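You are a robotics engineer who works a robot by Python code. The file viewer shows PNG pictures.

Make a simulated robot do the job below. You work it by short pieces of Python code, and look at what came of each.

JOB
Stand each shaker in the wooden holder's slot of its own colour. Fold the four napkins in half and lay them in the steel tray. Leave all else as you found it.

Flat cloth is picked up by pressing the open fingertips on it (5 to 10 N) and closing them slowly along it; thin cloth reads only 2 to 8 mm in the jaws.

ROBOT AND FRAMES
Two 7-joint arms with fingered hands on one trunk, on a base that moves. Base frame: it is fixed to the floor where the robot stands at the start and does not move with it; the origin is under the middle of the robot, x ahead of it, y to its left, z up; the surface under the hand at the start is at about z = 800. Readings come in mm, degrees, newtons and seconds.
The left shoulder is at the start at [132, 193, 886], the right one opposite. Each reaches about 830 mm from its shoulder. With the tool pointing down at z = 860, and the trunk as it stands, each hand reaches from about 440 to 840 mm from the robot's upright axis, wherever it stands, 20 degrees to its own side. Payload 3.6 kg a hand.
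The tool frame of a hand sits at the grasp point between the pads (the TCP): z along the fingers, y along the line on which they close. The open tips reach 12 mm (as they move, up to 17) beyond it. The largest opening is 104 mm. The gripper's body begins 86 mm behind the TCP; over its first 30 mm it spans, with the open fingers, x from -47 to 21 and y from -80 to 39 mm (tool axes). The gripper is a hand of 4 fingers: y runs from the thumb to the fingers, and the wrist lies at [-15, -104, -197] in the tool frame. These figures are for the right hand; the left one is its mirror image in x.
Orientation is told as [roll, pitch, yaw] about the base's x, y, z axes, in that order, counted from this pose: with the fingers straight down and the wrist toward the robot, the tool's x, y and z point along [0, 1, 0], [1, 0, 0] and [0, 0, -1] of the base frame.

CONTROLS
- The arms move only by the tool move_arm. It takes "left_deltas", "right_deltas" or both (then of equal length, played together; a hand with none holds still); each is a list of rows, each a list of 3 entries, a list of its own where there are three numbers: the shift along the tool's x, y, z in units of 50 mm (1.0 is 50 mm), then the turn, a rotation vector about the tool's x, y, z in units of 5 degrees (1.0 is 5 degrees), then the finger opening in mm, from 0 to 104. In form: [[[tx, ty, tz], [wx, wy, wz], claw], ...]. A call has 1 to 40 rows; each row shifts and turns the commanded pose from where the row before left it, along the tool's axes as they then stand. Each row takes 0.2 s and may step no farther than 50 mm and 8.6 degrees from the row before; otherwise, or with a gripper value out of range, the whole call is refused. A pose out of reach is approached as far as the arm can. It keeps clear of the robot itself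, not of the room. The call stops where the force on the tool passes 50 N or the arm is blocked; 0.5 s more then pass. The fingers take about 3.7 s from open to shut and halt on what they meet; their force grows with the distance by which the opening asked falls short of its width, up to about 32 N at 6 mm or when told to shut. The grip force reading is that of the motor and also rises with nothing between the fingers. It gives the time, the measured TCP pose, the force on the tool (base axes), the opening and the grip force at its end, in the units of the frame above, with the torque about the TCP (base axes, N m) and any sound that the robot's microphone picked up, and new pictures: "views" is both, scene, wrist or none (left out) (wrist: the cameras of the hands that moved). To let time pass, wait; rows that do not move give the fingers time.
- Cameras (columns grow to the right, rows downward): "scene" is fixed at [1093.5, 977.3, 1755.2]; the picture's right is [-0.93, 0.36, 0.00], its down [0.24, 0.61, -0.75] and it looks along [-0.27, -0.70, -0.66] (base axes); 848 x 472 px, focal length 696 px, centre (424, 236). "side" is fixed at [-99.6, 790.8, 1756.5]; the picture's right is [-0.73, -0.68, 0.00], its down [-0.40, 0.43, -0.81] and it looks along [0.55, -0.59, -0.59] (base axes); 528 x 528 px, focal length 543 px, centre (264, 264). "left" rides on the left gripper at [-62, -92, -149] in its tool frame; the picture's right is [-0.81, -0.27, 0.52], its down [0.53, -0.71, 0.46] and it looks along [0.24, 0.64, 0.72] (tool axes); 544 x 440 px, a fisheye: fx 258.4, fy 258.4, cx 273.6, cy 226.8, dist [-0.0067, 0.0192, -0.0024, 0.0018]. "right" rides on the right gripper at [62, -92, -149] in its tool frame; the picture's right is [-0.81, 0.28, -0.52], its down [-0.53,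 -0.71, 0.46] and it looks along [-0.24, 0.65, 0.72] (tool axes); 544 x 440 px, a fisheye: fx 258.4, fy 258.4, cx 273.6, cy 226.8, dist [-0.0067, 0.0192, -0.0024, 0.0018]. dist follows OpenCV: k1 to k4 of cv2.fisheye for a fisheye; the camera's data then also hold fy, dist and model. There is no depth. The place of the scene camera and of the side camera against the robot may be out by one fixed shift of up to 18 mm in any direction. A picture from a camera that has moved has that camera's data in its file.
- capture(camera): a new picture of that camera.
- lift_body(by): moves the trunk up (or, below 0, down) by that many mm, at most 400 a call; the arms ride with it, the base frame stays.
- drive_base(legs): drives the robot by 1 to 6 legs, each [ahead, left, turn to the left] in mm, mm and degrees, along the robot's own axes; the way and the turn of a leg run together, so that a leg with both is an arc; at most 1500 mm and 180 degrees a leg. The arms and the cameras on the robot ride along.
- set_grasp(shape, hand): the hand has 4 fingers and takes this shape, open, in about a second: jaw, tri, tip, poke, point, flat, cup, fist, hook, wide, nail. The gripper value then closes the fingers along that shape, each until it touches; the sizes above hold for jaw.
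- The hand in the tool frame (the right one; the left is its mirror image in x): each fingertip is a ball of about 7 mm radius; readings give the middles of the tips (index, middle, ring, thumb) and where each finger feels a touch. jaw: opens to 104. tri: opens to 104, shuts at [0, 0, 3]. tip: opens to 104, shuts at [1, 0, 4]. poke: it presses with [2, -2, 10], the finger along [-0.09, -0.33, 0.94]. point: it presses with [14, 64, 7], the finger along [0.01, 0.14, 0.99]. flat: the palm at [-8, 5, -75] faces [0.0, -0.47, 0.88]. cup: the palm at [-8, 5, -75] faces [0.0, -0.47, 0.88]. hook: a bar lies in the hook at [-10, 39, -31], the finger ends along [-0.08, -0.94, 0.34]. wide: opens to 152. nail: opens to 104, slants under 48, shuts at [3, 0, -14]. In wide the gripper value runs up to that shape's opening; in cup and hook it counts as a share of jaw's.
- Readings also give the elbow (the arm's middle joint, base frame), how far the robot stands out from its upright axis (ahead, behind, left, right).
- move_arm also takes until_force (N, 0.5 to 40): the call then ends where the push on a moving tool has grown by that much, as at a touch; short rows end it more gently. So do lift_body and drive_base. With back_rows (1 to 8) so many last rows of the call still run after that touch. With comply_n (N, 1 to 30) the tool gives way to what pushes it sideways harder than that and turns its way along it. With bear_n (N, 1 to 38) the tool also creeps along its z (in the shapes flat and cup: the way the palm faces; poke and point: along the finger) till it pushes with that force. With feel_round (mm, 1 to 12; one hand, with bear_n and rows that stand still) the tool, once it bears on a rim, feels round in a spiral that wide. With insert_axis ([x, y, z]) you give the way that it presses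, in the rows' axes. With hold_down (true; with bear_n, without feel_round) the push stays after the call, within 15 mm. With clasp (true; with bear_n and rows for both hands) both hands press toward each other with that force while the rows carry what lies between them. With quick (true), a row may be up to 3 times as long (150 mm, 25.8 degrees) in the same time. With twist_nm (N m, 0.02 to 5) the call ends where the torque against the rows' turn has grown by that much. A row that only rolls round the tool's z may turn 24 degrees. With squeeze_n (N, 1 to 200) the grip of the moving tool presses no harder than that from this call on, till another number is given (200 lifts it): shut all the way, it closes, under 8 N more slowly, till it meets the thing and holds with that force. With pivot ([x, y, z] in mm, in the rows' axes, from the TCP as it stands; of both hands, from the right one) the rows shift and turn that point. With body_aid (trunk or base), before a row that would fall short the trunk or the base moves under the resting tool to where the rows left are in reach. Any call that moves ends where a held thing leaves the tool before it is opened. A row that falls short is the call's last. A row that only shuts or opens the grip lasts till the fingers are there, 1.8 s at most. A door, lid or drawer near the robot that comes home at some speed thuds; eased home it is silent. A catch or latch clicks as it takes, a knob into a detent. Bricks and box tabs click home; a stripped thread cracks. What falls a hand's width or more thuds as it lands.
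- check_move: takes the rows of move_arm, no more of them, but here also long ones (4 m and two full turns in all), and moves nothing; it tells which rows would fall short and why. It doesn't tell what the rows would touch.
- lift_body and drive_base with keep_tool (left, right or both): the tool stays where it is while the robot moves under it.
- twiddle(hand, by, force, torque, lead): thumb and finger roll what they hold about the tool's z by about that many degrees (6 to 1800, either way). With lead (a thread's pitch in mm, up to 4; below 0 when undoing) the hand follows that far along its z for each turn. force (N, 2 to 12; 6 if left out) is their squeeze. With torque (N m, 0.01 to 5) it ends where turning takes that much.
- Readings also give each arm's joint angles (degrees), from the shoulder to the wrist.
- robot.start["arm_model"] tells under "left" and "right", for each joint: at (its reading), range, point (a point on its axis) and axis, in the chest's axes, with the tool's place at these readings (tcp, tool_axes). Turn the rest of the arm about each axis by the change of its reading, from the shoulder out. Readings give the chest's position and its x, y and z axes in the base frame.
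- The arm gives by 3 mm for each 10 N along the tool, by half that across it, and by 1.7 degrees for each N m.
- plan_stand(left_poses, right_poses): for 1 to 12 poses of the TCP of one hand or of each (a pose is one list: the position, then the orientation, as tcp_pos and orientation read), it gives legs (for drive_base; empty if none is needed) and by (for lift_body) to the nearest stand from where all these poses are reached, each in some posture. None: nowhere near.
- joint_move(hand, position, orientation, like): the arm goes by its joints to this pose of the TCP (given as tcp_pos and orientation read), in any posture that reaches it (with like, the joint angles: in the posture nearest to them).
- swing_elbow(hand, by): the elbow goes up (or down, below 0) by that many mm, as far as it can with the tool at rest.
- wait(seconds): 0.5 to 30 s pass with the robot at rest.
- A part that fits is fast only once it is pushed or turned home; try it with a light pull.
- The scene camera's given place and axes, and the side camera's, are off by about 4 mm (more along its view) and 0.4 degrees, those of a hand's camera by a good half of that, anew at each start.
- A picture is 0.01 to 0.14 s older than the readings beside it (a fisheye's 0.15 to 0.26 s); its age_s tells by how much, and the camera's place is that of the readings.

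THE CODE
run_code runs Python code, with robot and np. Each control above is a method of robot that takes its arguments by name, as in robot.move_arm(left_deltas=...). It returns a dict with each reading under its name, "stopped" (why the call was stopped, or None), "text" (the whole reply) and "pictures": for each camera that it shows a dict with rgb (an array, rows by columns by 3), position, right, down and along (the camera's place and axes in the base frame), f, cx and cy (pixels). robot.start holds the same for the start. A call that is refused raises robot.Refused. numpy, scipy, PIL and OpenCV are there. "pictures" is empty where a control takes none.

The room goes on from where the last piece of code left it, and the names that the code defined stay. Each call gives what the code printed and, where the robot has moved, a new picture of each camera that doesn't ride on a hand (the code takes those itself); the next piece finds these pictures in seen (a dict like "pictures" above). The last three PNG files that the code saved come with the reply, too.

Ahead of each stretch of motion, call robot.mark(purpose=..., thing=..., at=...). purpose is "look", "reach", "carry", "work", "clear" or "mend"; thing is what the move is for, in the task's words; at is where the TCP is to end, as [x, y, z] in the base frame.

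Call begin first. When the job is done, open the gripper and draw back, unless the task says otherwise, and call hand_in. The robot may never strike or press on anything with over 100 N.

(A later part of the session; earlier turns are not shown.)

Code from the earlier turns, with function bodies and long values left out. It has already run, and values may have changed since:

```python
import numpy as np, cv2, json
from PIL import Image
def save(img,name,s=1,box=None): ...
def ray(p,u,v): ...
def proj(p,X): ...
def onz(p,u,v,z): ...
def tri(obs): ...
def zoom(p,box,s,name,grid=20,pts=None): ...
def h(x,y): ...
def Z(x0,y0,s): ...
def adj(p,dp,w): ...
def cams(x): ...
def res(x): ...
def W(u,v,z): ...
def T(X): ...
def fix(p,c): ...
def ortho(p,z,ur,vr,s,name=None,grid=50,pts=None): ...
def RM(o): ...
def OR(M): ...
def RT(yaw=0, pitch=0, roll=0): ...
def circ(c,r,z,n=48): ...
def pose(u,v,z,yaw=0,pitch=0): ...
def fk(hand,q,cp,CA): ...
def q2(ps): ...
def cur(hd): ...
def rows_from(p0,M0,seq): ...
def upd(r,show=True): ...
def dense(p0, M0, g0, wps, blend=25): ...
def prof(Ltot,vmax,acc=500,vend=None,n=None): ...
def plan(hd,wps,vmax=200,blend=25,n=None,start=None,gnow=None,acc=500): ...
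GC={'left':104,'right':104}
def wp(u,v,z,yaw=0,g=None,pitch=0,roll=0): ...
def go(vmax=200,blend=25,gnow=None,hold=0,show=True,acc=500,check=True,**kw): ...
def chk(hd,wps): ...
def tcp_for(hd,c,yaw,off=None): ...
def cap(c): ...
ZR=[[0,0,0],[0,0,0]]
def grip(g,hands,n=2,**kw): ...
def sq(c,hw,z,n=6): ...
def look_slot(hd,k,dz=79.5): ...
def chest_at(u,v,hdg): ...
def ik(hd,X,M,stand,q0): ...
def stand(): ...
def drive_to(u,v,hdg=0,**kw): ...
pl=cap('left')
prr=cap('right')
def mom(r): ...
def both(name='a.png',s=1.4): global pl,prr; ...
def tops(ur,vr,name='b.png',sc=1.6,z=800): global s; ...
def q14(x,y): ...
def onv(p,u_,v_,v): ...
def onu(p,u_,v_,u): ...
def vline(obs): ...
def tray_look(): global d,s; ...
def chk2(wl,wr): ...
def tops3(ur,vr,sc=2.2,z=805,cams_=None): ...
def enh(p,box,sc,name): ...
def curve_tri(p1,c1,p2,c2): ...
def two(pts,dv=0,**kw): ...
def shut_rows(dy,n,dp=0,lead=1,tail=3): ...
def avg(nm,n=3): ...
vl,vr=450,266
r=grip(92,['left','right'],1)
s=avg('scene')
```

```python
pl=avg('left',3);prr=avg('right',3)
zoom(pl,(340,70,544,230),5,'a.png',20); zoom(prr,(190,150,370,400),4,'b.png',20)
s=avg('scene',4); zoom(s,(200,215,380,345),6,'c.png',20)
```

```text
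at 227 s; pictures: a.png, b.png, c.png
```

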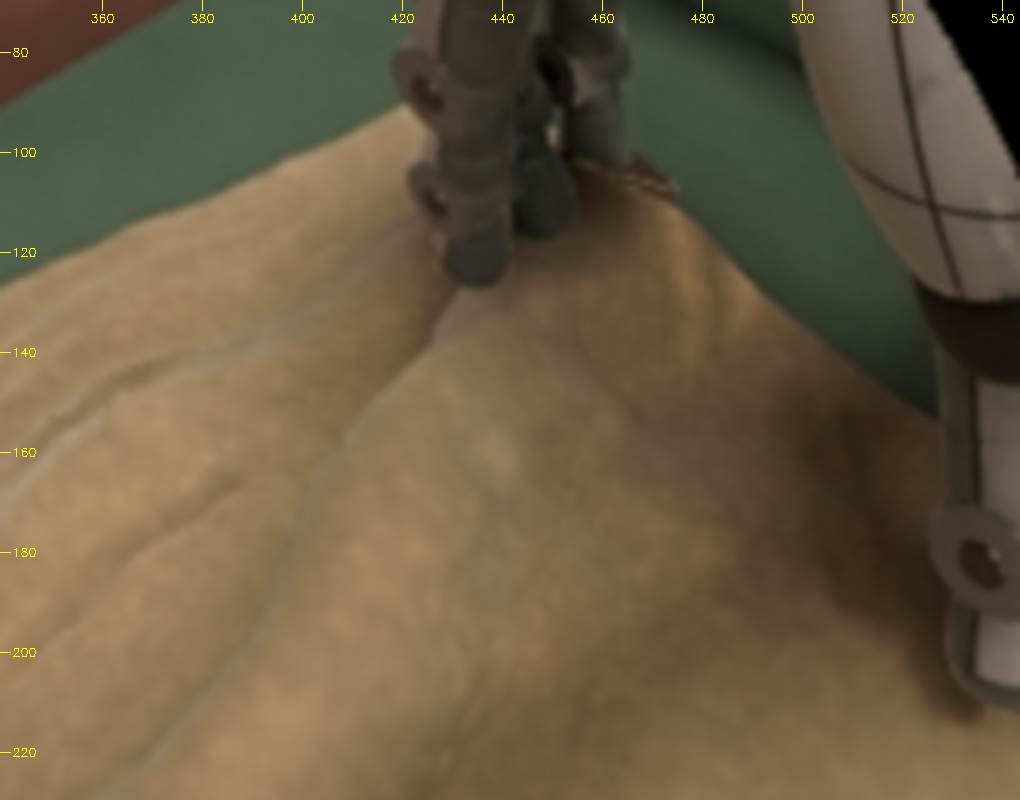

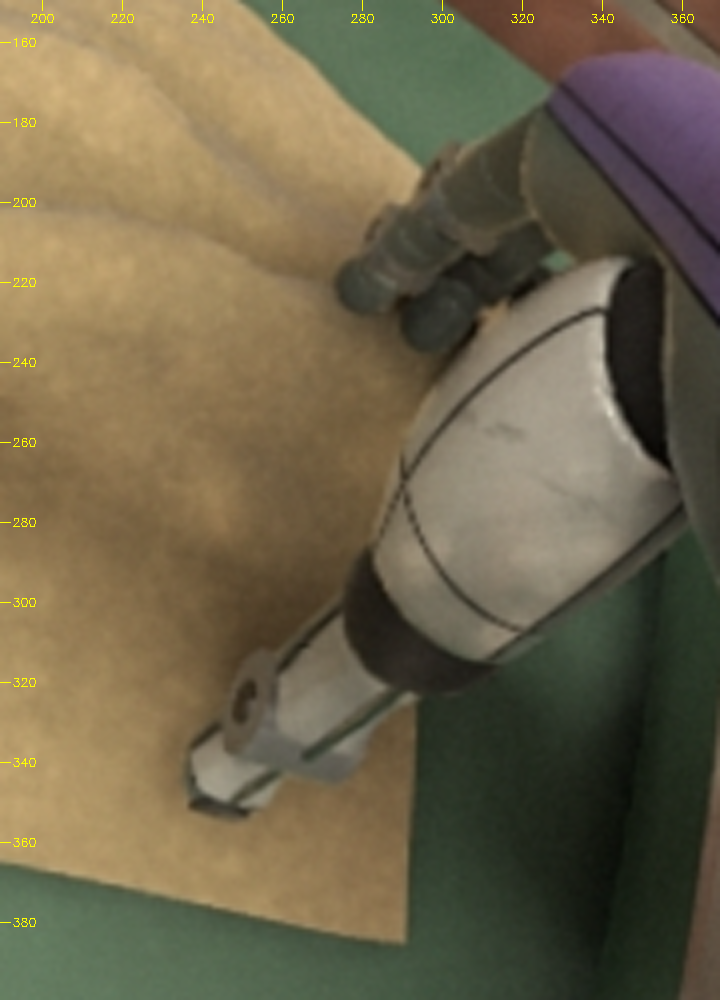

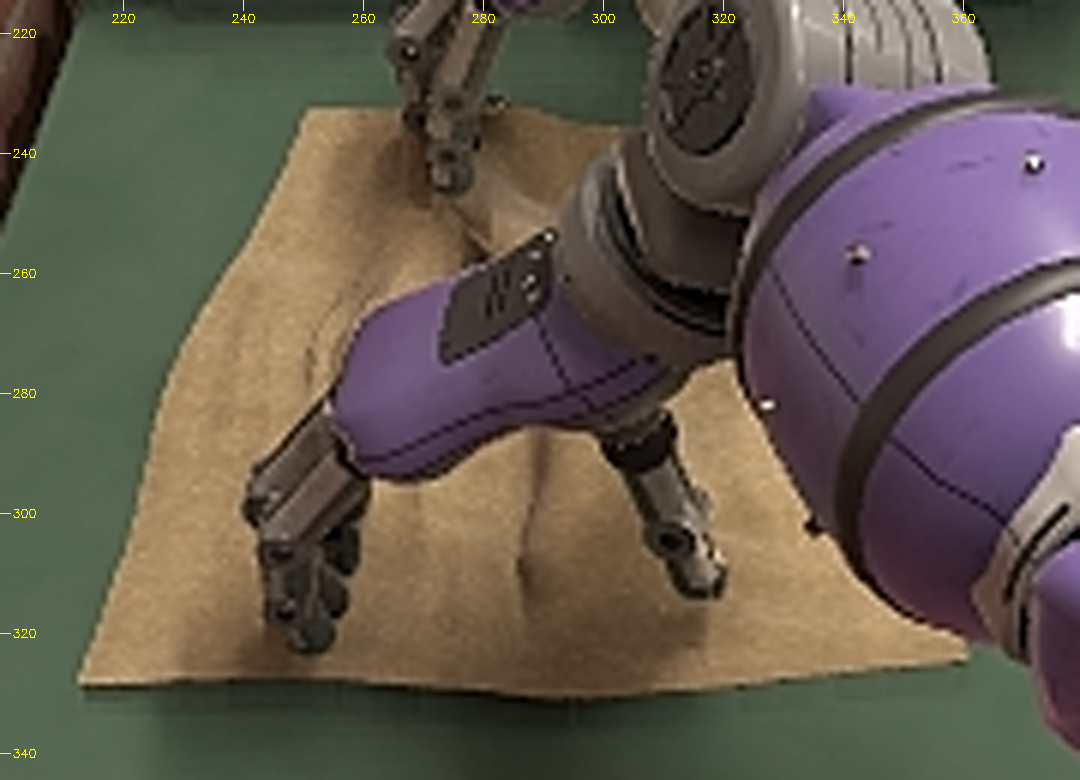

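```python
import cv2
from scipy import ndimage as ndi
def raw_ortho(p,z,ur,vr,sc):
    us=np.arange(ur[1],ur[0],-1/sc); vs=np.arange(vr[1],vr[0],-1/sc)
    U,V=np.meshgrid(us,vs,indexing='ij')
    e1=W(1,0,0)-W(0,0,0); e2=W(0,1,0)-W(0,0,0)
    X=U[...,None]*e1+V[...,None]*e2+np.array([0,0,z])+W(0,0,0)
    px=proj(p,X).astype(np.float32)
    return cv2.remap(p['g'],px[...,0],px[...,1],cv2.INTER_LINEAR),us,vs
def avgf(nm,n):
    q=[cap(nm) for i in range(n)]; a=dict(q[0]); m=np.mean([x['rgb'].astype(np.float32) for x in q],0); a['rgb']=m.astype(np.uint8); a['g']=np.log(m.mean(2)+5).astype(np.float32); return a
def hmap(A,B,ur,vr,zs,sc=1.0,win=7):
    best=[]
    for z in zs:
        a,us,vs=raw_ortho(A,z,ur,vr,sc); b,_,_=raw_ortho(B,z,ur,vr,sc)
        a=ndi.gaussian_filter(a,0.7*sc)-ndi.gaussian_filter(a,4*sc); b=ndi.gaussian_filter(b,0.7*sc)-ndi.gaussian_filter(b,4*sc)
        f=lambda x: ndi.gaussian_filter(x,win*sc)
        best.append(f(a*b)/np.sqrt(f(a*a)*f(b*b)+1e-12))
    best=np.array(best); return np.array(zs)[best.argmax(0)],best.max(0),us,vs
A=avgf('left',8);B=avgf('right',8)
H,C,us,vs=hmap(A,B,(760,1050),(205,500),np.arange(792,845,1.0),win=5)
def showH(H,C,us,vs,lo=795,hi=835,name='a.png',k=3):
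    im=cv2.applyColorMap(np.clip((H-lo)/(hi-lo)*255,0,255).astype(np.uint8),cv2.COLORMAP_JET)[...,::-1].copy(); im[C<0.3]=0
    im=cv2.resize(im,None,fx=k,fy=k,interpolation=cv2.INTER_NEAREST)
    for u in range(int(us[-1]//50+1)*50,int(us[0]),50):
        y=int((us[0]-u)*k); cv2.line(im,(0,y),(15,y),(255,255,255),1); cv2.putText(im,str(u),(16,y+4),0,0.45,(255,255,255),1)
    for v in range(int(vs[-1]//50+1)*50,int(vs[0]),50):
        x=int((vs[0]-v)*k); cv2.line(im,(x,0),(x,15),(255,255,255),1); cv2.putText(im,str(v),(x-12,28),0,0.45,(255,255,255),1)
    Image.fromarray(im).save(name)
showH(H,C,us,vs)
for v in (440,360,300,280,265,250):
    j=np.argmin(abs(vs-v)); print(v,[(int(u),int(H[i,j]-800)) for i,u in enumerate(us) if i%10==0 and C[i,j]>0.3][::-1])
```

```text
440 [(840, -8), (850, 13), (860, -1), (870, -3), (880, 0), (890, 6), (900, 6), (910, 6), (920, 38), (930, 31), (940, 39), (950, -8), (960, -8), (970, -8), (980, 24), (990, 19), (1000, 22), (1010, 15), (1020, 7), (1030, -1), (1040, -8), (1050, -8)]
360 [(770, -8), (780, -6), (790, 3), (800, 2), (810, 1), (820, -5), (830, -5), (840, -5), (850, -5), (860, -6), (870, -8), (880, 14), (890, 36), (900, 16), (910, 16), (920, 13), (930, 4), (940, -2), (950, -6), (960, 0), (970, -1), (980, 37), (990, 30), (1000, 23), (1010, 16), (1020, 10), (1030, 4), (1040, -5), (1050, -6)]
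300 [(800, 37), (810, 28), (820, -8), (830, -8), (840, -8), (850, -7), (860, -7), (870, -8), (880, -7), (890, -5), (900, -4), (910, 4), (920, 2), (930, 22), (940, 16), (950, 14), (960, 43), (970, 36), (980, 28), (990, 20), (1000, 13), (1010, -8), (1020, -1), (1030, -6), (1040, -8), (1050, -8)]
280 [(810, 8), (820, -1), (830, -8), (840, -8), (850, -8), (860, -7), (870, -8), (880, -7), (890, -7), (900, -5), (910, -7), (920, -5), (930, 44), (940, 12), (950, 7), (960, 7), (970, 25), (980, 27), (990, 21), (1000, 15), (1010, 18), (1020, 12), (1030, 0), (1040, -5), (1050, -8)]
265 [(810, -8), (840, 12), (850, 11), (860, -1), (870, -8), (880, -8), (890, -7), (900, -5), (910, -6), (920, -7), (930, -8), (940, 9), (950, 6), (960, 3), (970, -2), (1010, 4), (1020, -3), (1030, -8), (1040, -8), (1050, 31)]
250 [(840, 7), (850, 25), (880, 6), (900, 37), (910, 34), (920, 31), (930, 28), (940, 23), (950, 19), (960, 37), (970, 36), (990, 25), (1000, 22), (1020, 30), (1030, 41), (1040, 36), (1050, 31)]
at 227 s; pictures: a.png
```

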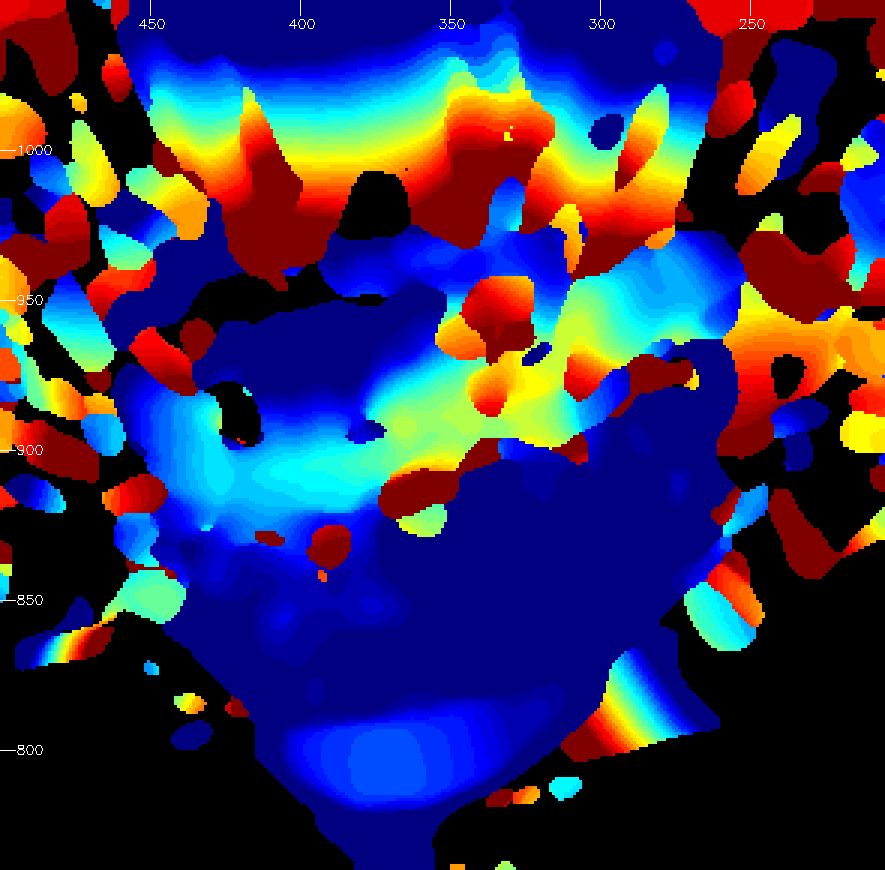

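```python
robot.mark(purpose='mend',thing='beige napkin',at=W(754,280,815).tolist())
r=go(right=[wp(890,266,848,0,80,1),wp(822,262,842,0,66,4),wp(809,261,818,0,66,4)],left=[wp(905,452,836,0,66,0)],vmax=130,blend=15)
n=7
rows=[ZR+[66]]*3+[[[16/n/50,-57/n/50,0],[0,0,0],66]]*n+[ZR+[66]]
# keep the stroke level although the hand is pitched
M=cur('right')[1]; dv=M.T@((W(-57,16,0)-W(0,0,0))/n)/50
rows=[ZR+[66]]*3+[[dv.tolist(),[0,0,0],66]]*n+[ZR+[66]]
r=upd(robot.move_arm(right_deltas=rows,bear_n=4))
mom(r)
both('c.png')
s=avg('scene')
tops3((750,1070),(200,525),2.4,801,[pl,prr])
Image.fromarray(ortho(s,801,(750,1070),(200,525),2.4)).save('b.png')
```

```text
t 228.7 stopped: None
  left T [905.4 452.3 836.1] rpy [ 0.1 -0.2  0.2] w 63.5 gf 0.0 F [ 0.5 -0.7  0.1] q [124, 34, -88, 95, 55, -74, 65] el [ 634.3  704.  1027. ]
  right T [808.5 261.1 817.2] rpy [0.1 4.  0. ] w 63.8 gf 0.0 F [-0.1 -0.1 -0.1] q [116, 42, -80, 116, -127, 86, -107] el [608.5 -20.3 995. ]
t 231.1 stopped: None
  left T [905.4 452.3 836. ] rpy [ 0.1 -0.2  0.2] w 68.0 gf 0.1 F [ 0.5 -0.7  0.1] q [124, 34, -88, 95, 55, -74, 65] el [ 634.3  704.  1027. ]
  right T [753.  277.  815.4] rpy [ 0.   3.6 -0.2] w 64.8 gf 0.0 F [ 1.7 -0.1  2.9] q [115, 42, -81, 128, -129, 93, -98] el [607.6 -20.7 990. ]
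   left Fz 0.1 Mu,Mv [0.086, 0.055] touch None tips [[-5.6, 40.1, 4.8], [11.0, 40.0, 3.6], [28.2, 39.9, 0.4], [0.0, -40.8, 2.3]]
   right Fz 2.9 Mu,Mv [-0.079, -0.127] touch None tips [[5.6, 39.6, 4.6], [-10.9, 38.6, 3.9], [-27.1, 40.4, 0.0], [-0.3, -41.0, 2.8]]
at 231 s; pictures: scene, side, c.png, a.png, b.png
```

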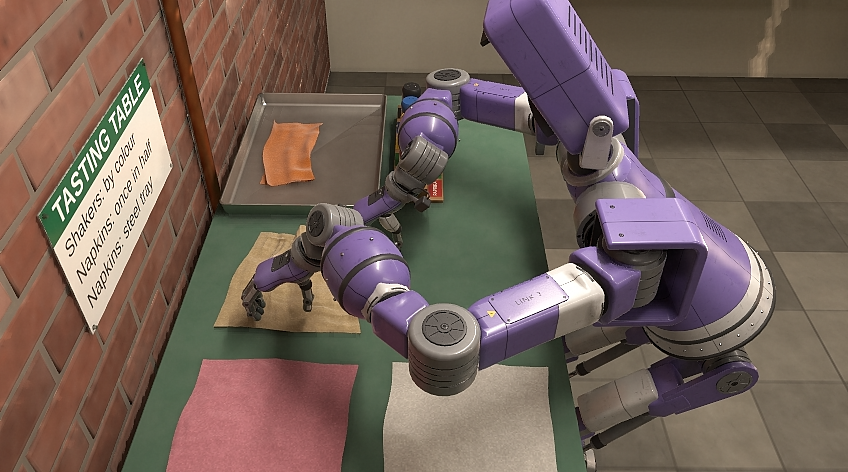

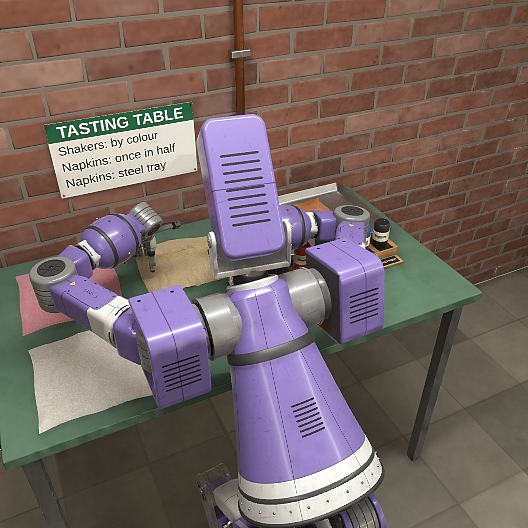

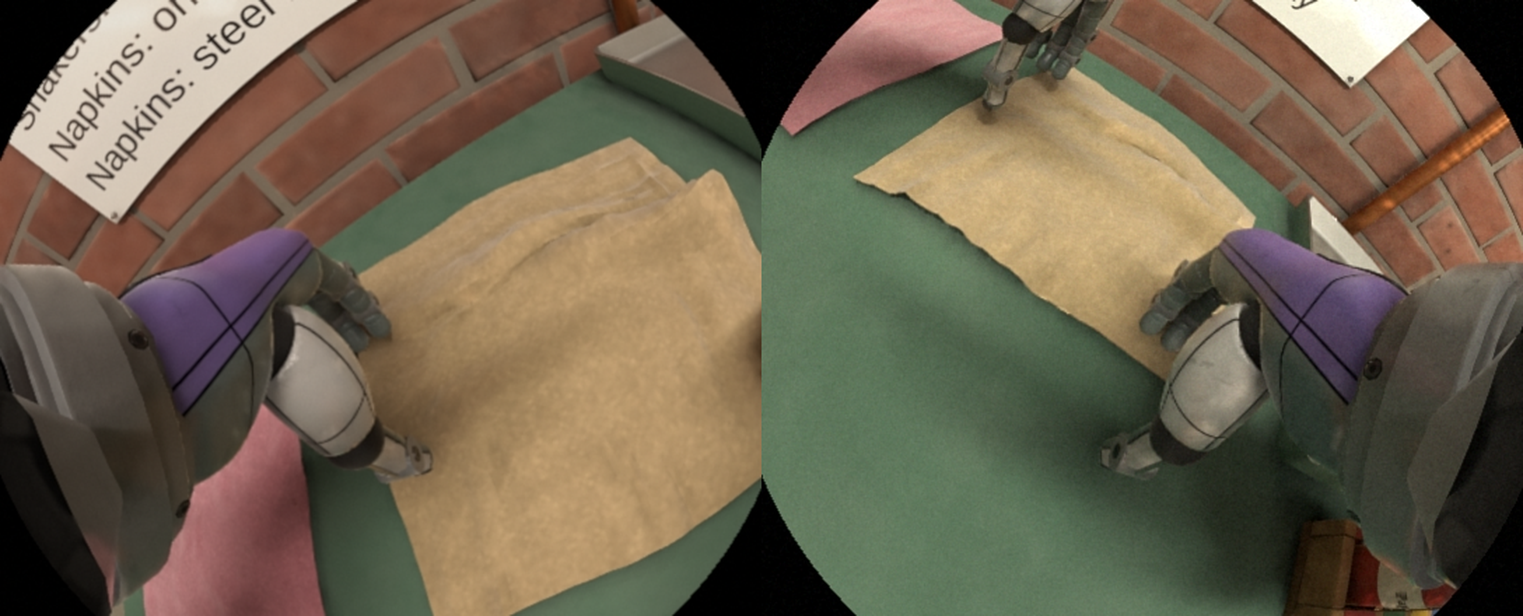

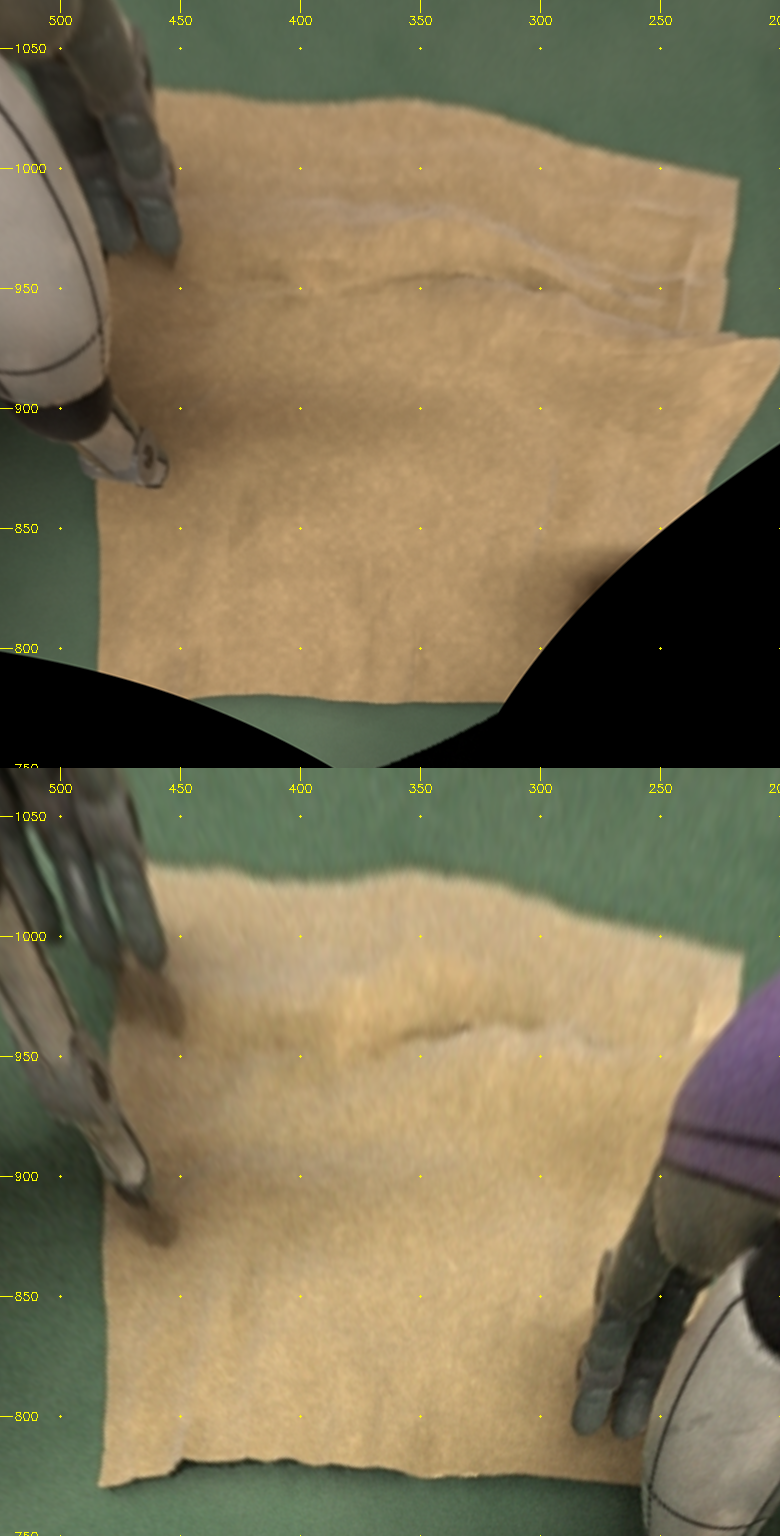

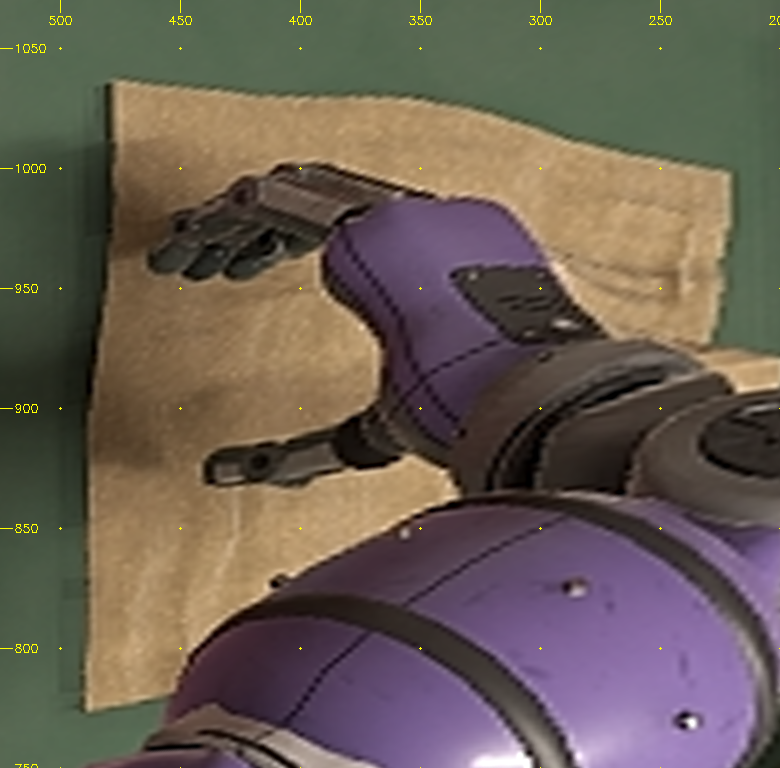

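```python
vl,vr=446,258
robot.mark(purpose='mend',thing='beige napkin',at=W(921,vr,812).tolist())
r=go(right=[wp(756,276,840,0,66,3),wp(820,268,850,0,73,1),wp(906,vr,846,0,73,-0.6),wp(906,vr,816,0,73,-0.6)],left=[wp(905,vl,826,0,66,0)],vmax=160,blend=16)
r=upd(robot.move_arm(right_deltas=[ZR+[73]]*4,bear_n=7))
mom(r)
rows=[[[0,0.8/50,0],[0,0,0],104]]+[[[0,2.9/50,0],[-0.08/5,0,0],104]]*5+[ZR+[104]]
r=upd(robot.move_arm(right_deltas=rows,bear_n=7)); GC['right']=104
mom(r)
both('c.png')
s=avg('scene')
tops3((750,1070),(200,525),2.4,801,[pl,prr])
Image.fromarray(ortho(s,801,(750,1070),(200,525),2.4)).save('b.png')
```

```text
t 233.4 stopped: None
  left T [904.8 445.1 825.9] rpy [-0.1 -0.3 -0.1] w 68.0 gf 0.2 F [ 0.2 -0.3  0.3] q [123, 34, -88, 95, 54, -74, 66] el [ 636.1  699.4 1021. ]
  right T [904.4 258.6 813.4] rpy [-0.1 -0.2  0. ] w 71.6 gf 0.1 F [-0.5  0.5  0.1] q [116, 35, -80, 95, -131, 76, -118] el [628.5  11.  991. ]
t 234.7 stopped: None
  left T [904.6 445.4 826. ] rpy [-0.1 -0.3 -0.1] w 68.0 gf 0.1 F [ 0.1 -0.4  0.3] q [123, 34, -88, 95, 54, -74, 66] el [ 636.1  699.4 1021. ]
  right T [904.8 258.8 812.2] rpy [-0.1 -0.4  0. ] w 71.2 gf 0.0 F [-0.9  0.2  6.7] q [116, 35, -80, 95, -131, 76, -118] el [628.5  11.  990. ]
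   left Fz 0.3 Mu,Mv [0.049, 0.04] touch None tips [[-5.6, 40.1, 4.8], [11.0, 40.0, 3.6], [28.2, 39.9, 0.4], [0.0, -40.8, 2.3]]
   right Fz 6.7 Mu,Mv [-0.111, 0.01] touch None tips [[6.3, 43.1, 4.5], [-11.5, 42.7, 3.0], [-27.4, 43.9, -0.3], [-0.3, -44.3, 3.2]]
t 237.4 stopped: None
  left T [904.2 445.4 826.3] rpy [-0.1 -0.3 -0.1] w 68.0 gf 0.1 F [ 0.4 -0.4  0.3] q [123, 34, -88, 95, 54, -74, 66] el [ 636.1  699.4 1021. ]
  right T [919.6 259.4 812. ] rpy [-0.1 -1.2  0.1] w 94.2 gf 0.0 F [-3.   0.6  8.1] q [116, 33, -80, 92, -131, 74, -119] el [632.3  17.9 990. ]
   left Fz 0.3 Mu,Mv [0.054, 0.053] touch None tips [[-5.6, 40.1, 4.8], [11.0, 40.0, 3.6], [28.2, 39.9, 0.4], [0.0, -40.8, 2.3]]
   right Fz 8.1 Mu,Mv [-0.114, -0.205] touch None tips [[5.8, 56.3, 2.9], [-10.4, 54.5, 4.2], [-28.2, 59.4, 1.2], [0.0, -56.9, 1.9]]
at 241 s; pictures: scene, side, c.png, a.png, b.png
```

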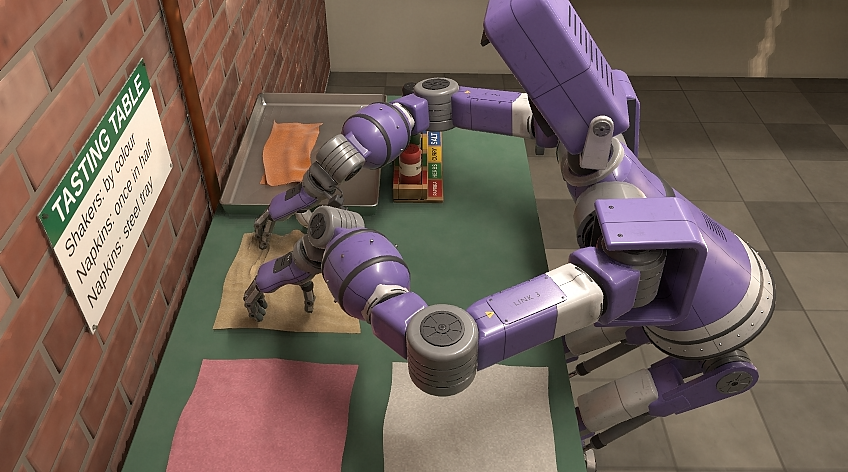

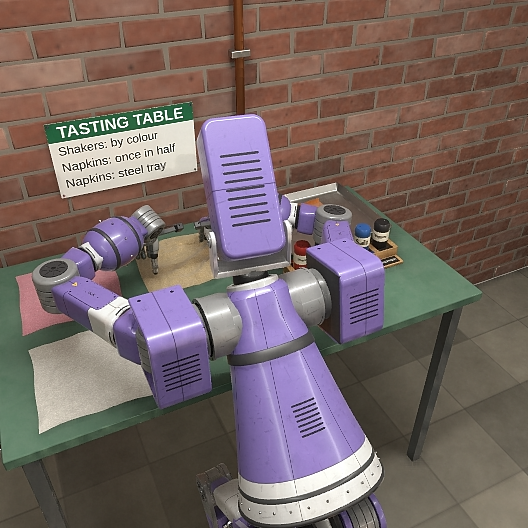

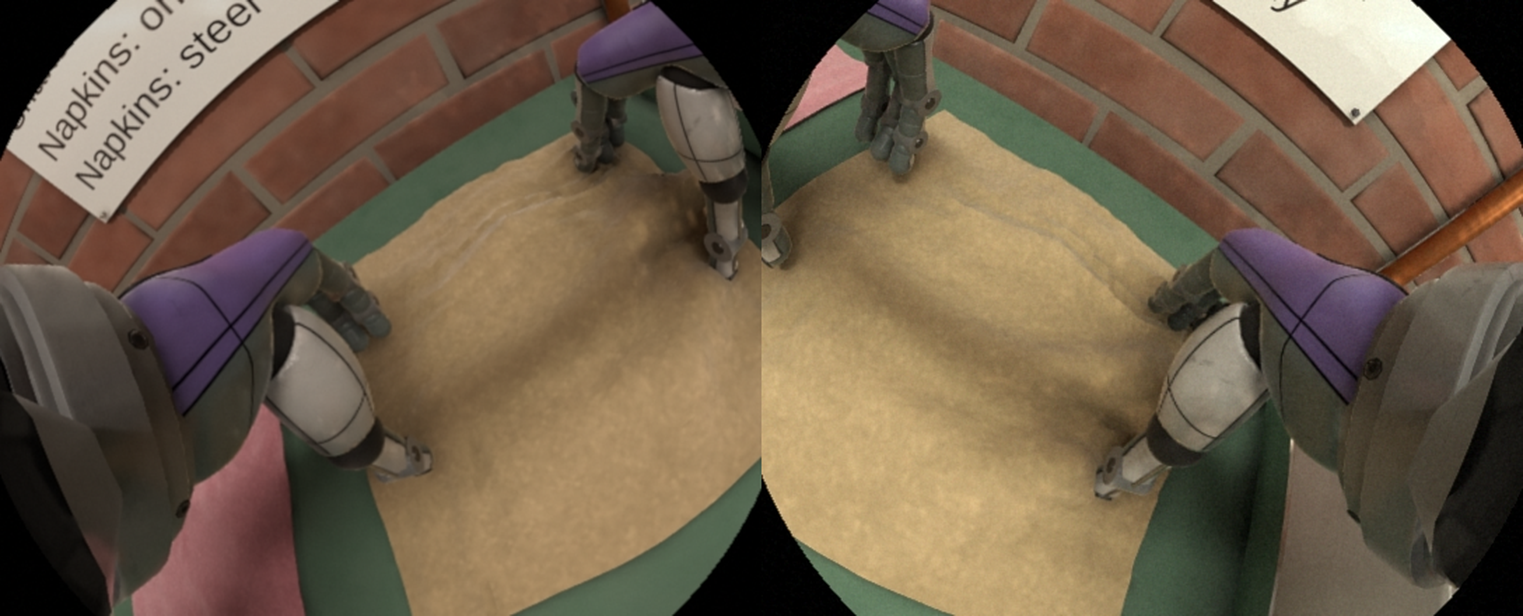

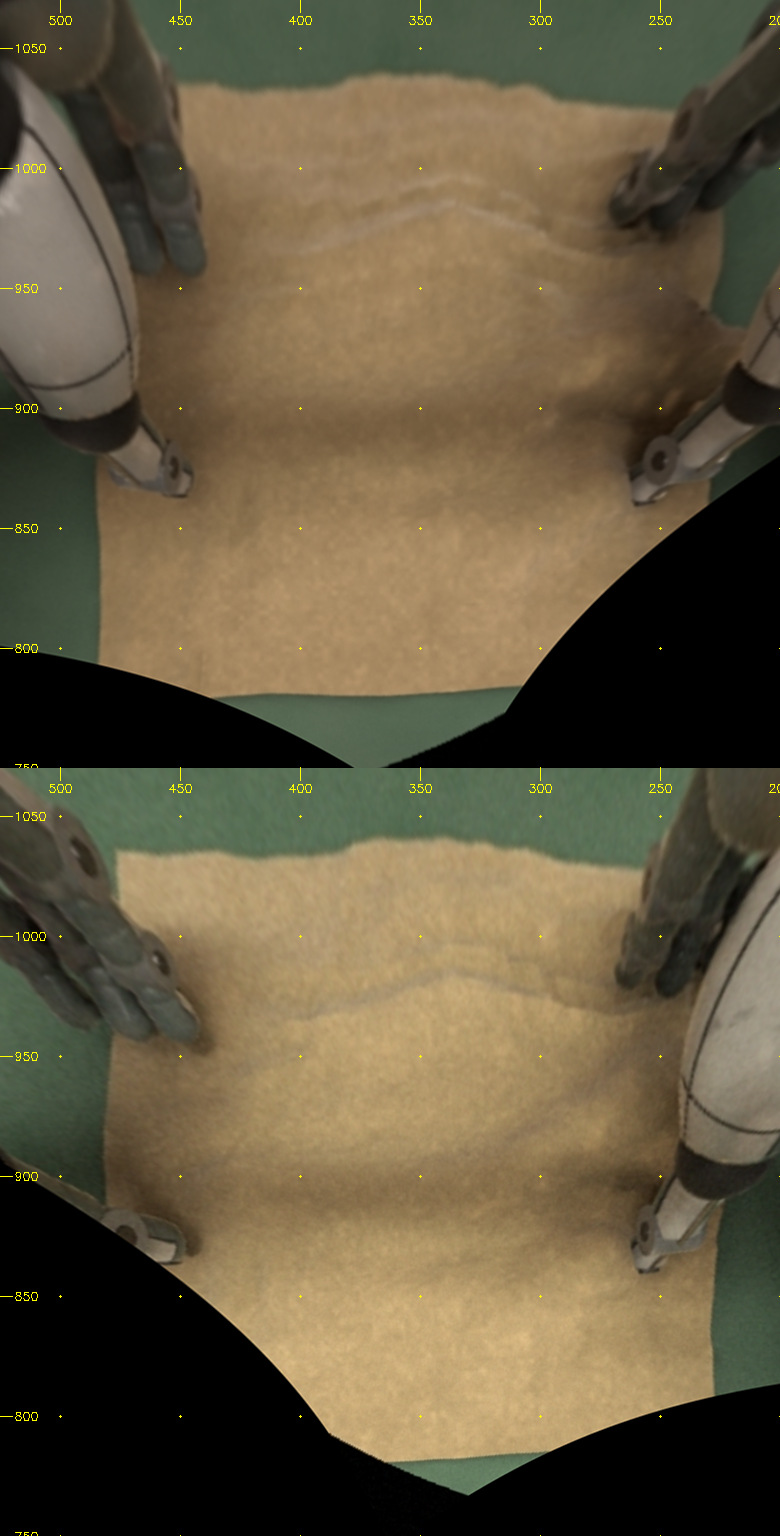

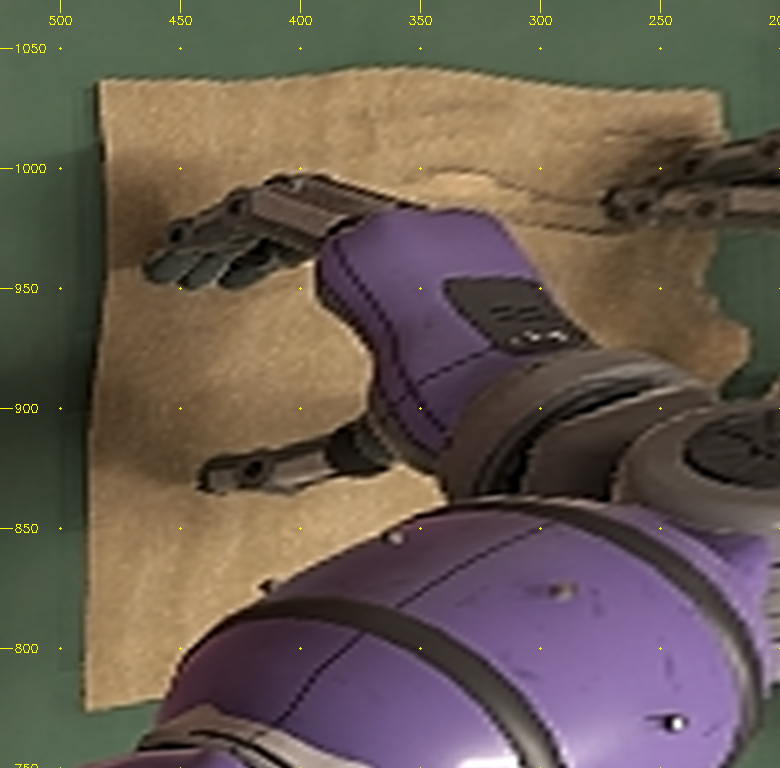

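```python
robot.mark(purpose='reach',thing='beige napkin',at=W(906.5,vl,812).tolist())
r=go(right=[wp(919.5,vr,830,0,104,-0.7),wp(912,vr,836,0,80,-0.3)],left=[wp(906.5,vl,822,0,64,0.3)],vmax=70,blend=5)
r=go(right=[wp(906.5,vr,830,0,58,0),wp(906.5,vr,816,0,58,0)],left=[wp(906.5,vl,815,0,64,0.3)],vmax=25,blend=5,gnow=None)
r=upd(robot.move_arm(left_deltas=[ZR+[64]]*4,right_deltas=[ZR+[58]]*4,bear_n=8))
mom(r)
both('c.png')
s=avg('scene')
tops3((750,1070),(200,525),2.4,801,[pl,prr])
Image.fromarray(ortho(s,801,(750,1070),(200,525),2.4)).save('b.png')
```

```text
t 242.8 stopped: None
  left T [907.3 446.4 822. ] rpy [-0.1  0.2 -0.1] w 65.5 gf 0.1 F [ 0.5 -0.4  0.4] q [123, 34, -88, 94, 54, -73, 65] el [ 636.5  698.4 1019. ]
  right T [912.4 256.7 831.6] rpy [0. 0. 0.] w 85.3 gf 0.1 F [-0.2  0.7  0. ] q [118, 34, -79, 93, -128, 77, -120] el [ 631.5   14.4 1000. ]
t 244.3 stopped: None
  left T [906.7 445.6 814.5] rpy [-0.1  0.6 -0.1] w 65.5 gf 0.0 F [ 0.4 -0.4  0. ] q [123, 33, -90, 94, 54, -72, 66] el [ 636.9  697.5 1020. ]
  right T [906.1 258.4 815.2] rpy [0.  0.1 0. ] w 57.6 gf 0.2 F [0.  0.2 0. ] q [116, 35, -80, 95, -130, 76, -118] el [629.1  12.3 992. ]
t 245.6 stopped: None
  left T [906.6 445.5 812.1] rpy [-0.1  0.  -0.1] w 64.2 gf 0.1 F [1.2 1.2 7.4] q [122, 33, -90, 94, 53, -72, 67] el [ 636.9  697.5 1018. ]
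  right T [906.6 258.8 812.5] rpy [ 0.  -0.3  0. ] w 57.6 gf 0.1 F [-0.7 -0.3  8.3] q [116, 34, -80, 95, -131, 76, -118] el [629.1  12.3 990. ]
   left Fz 7.4 Mu,Mv [0.115, -0.213] touch None tips [[-6.2, 39.0, 3.5], [10.3, 39.0, 4.0], [28.7, 39.7, 0.1], [-0.8, -39.4, 2.7]]
   right Fz 8.3 Mu,Mv [-0.136, -0.064] touch None tips [[6.0, 36.4, 3.8], [-10.6, 35.4, 4.0], [-27.1, 36.6, -1.1], [-0.1, -36.3, 3.1]]
at 246 s; pictures: scene, side, c.png, a.png, b.png
```

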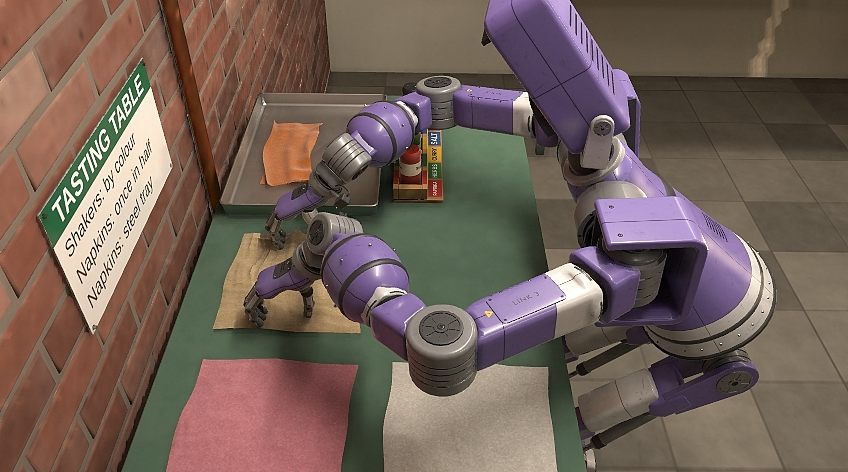

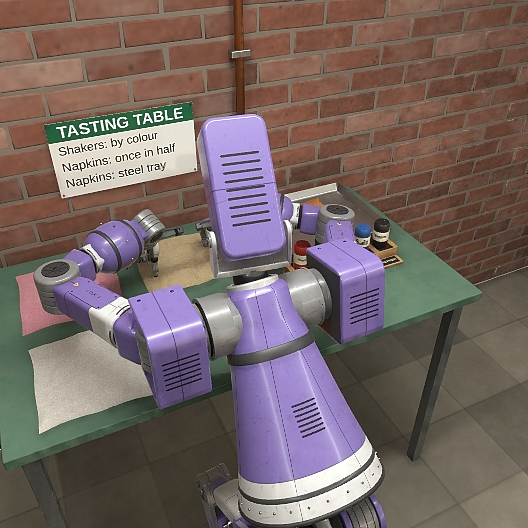

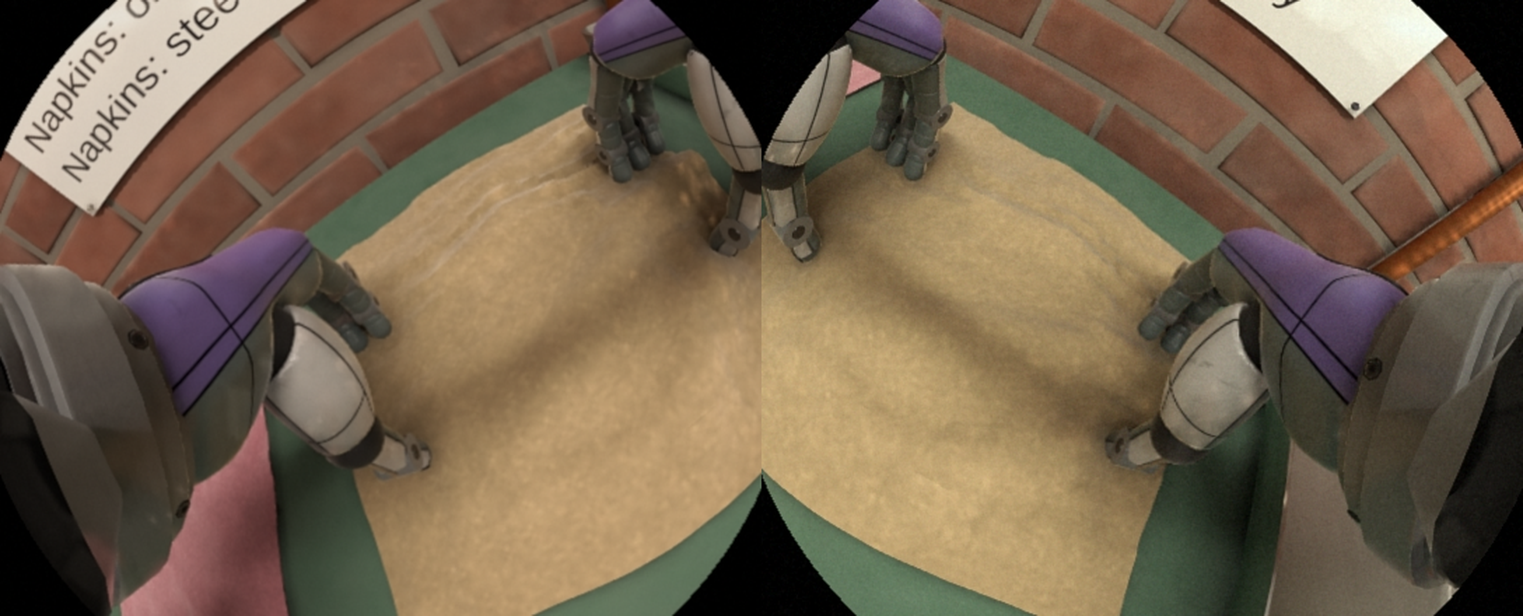

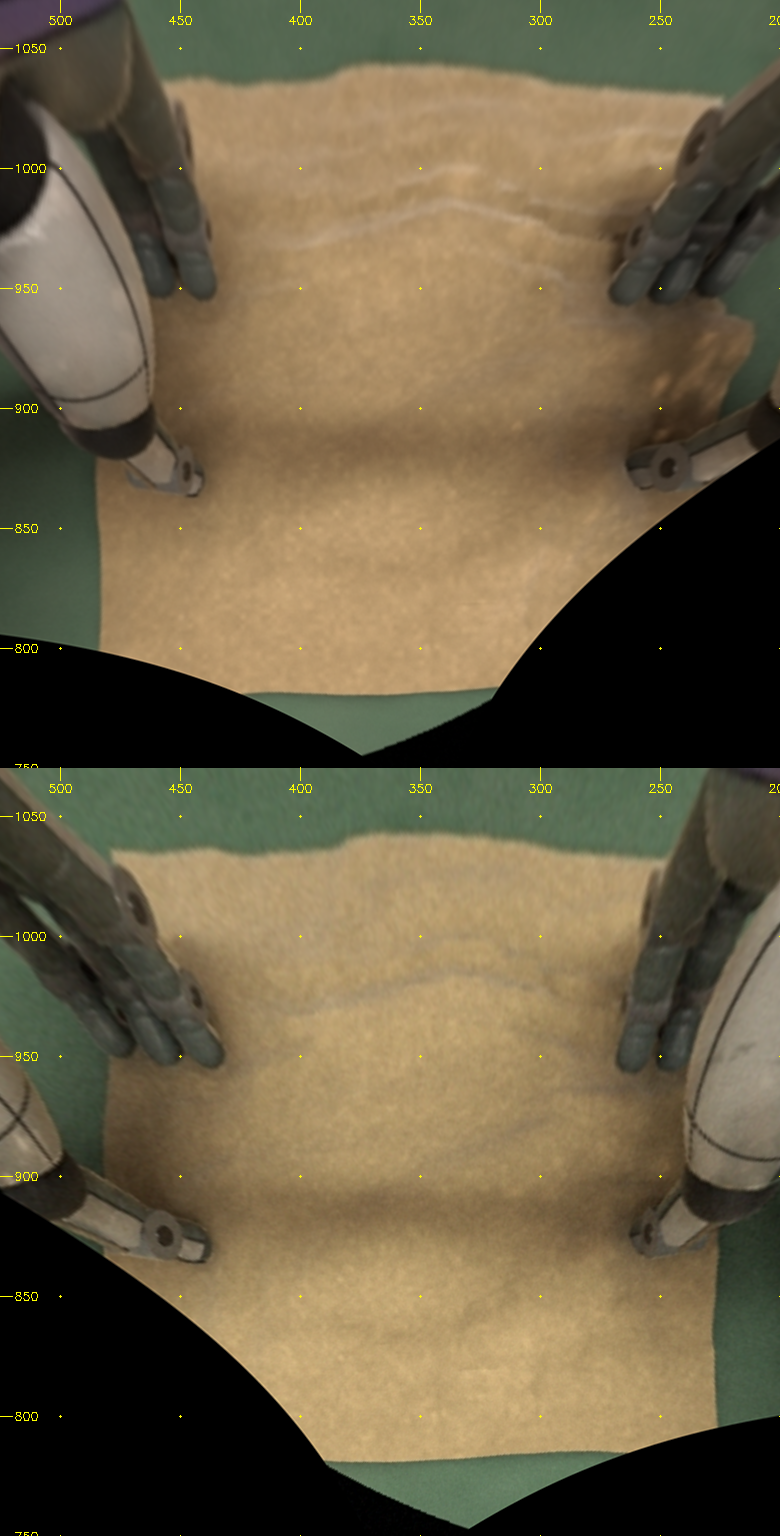

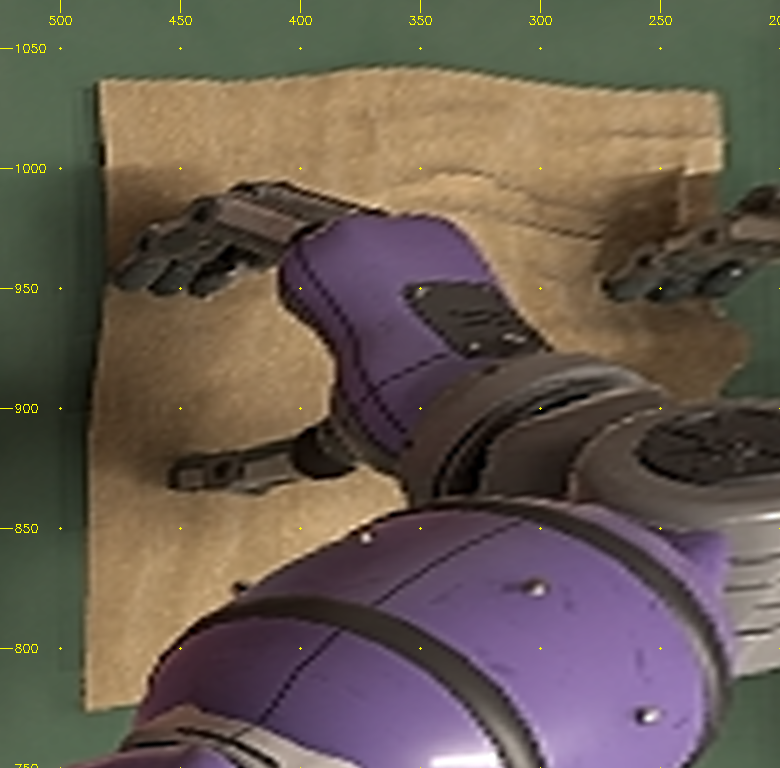

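```python
robot.mark(purpose='work',thing='beige napkin',at=W(874,vl,812).tolist())
def gather(travel,dp0,dp1,N=15,step=2.85):
    n=int(round((travel-0.8)/step)); st=(travel-0.8)/n
    rows=[[[0,-0.8/50,0],[dp0/5,0,0],0]]+[[[0,-st/50,0],[dp1/n/5,0,0],0]]*n
    return rows+[ZR+[0]]*(N-len(rows))
r=upd(robot.move_arm(left_deltas=gather(32,-0.45,0.45),right_deltas=gather(29,0,0.5),bear_n=8))
GC['left']=GC['right']=0
mom(r)
both('c.png')
s=avg('scene')
tops3((750,1070),(200,525),2.4,801,[pl,prr])
Image.fromarray(ortho(s,801,(750,1070),(200,525),2.4)).save('b.png')
```

```text
t 249.1 stopped: None
  left T [874.2 445.2 812. ] rpy [-0.3  0.   0.1] w 45.0 gf 0.0 F [-0.3 -0.   9. ] q [122, 36, -89, 102, 52, -75, 71] el [ 627.9  712.3 1015. ]
  right T [876.9 259.2 813.4] rpy [0.1 0.1 0.1] w 31.2 gf 5.1 F [-1.9  0.2  9.8] q [115, 37, -80, 102, -131, 78, -114] el [620.2  -0.8 990. ]
   left Fz 9.0 Mu,Mv [0.059, 0.098] touch [None, None, None, [-3.1, -11.8, 11.8]] tips [[-6.2, 40.4, 3.5], [10.1, 53.6, 4.7], [27.8, 0.8, -0.5], [0.5, -8.6, 3.4]]
   right Fz 9.8 Mu,Mv [-0.078, -0.02] touch [None, None, None, [2.9, -13.6, 13.4]] tips [[5.8, 29.1, 4.5], [-11.4, 45.1, 4.5], [-26.4, -0.6, 0.7], [0.5, -9.4, 3.9]]
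at 249 s; pictures: scene, side, c.png, a.png, b.png
```

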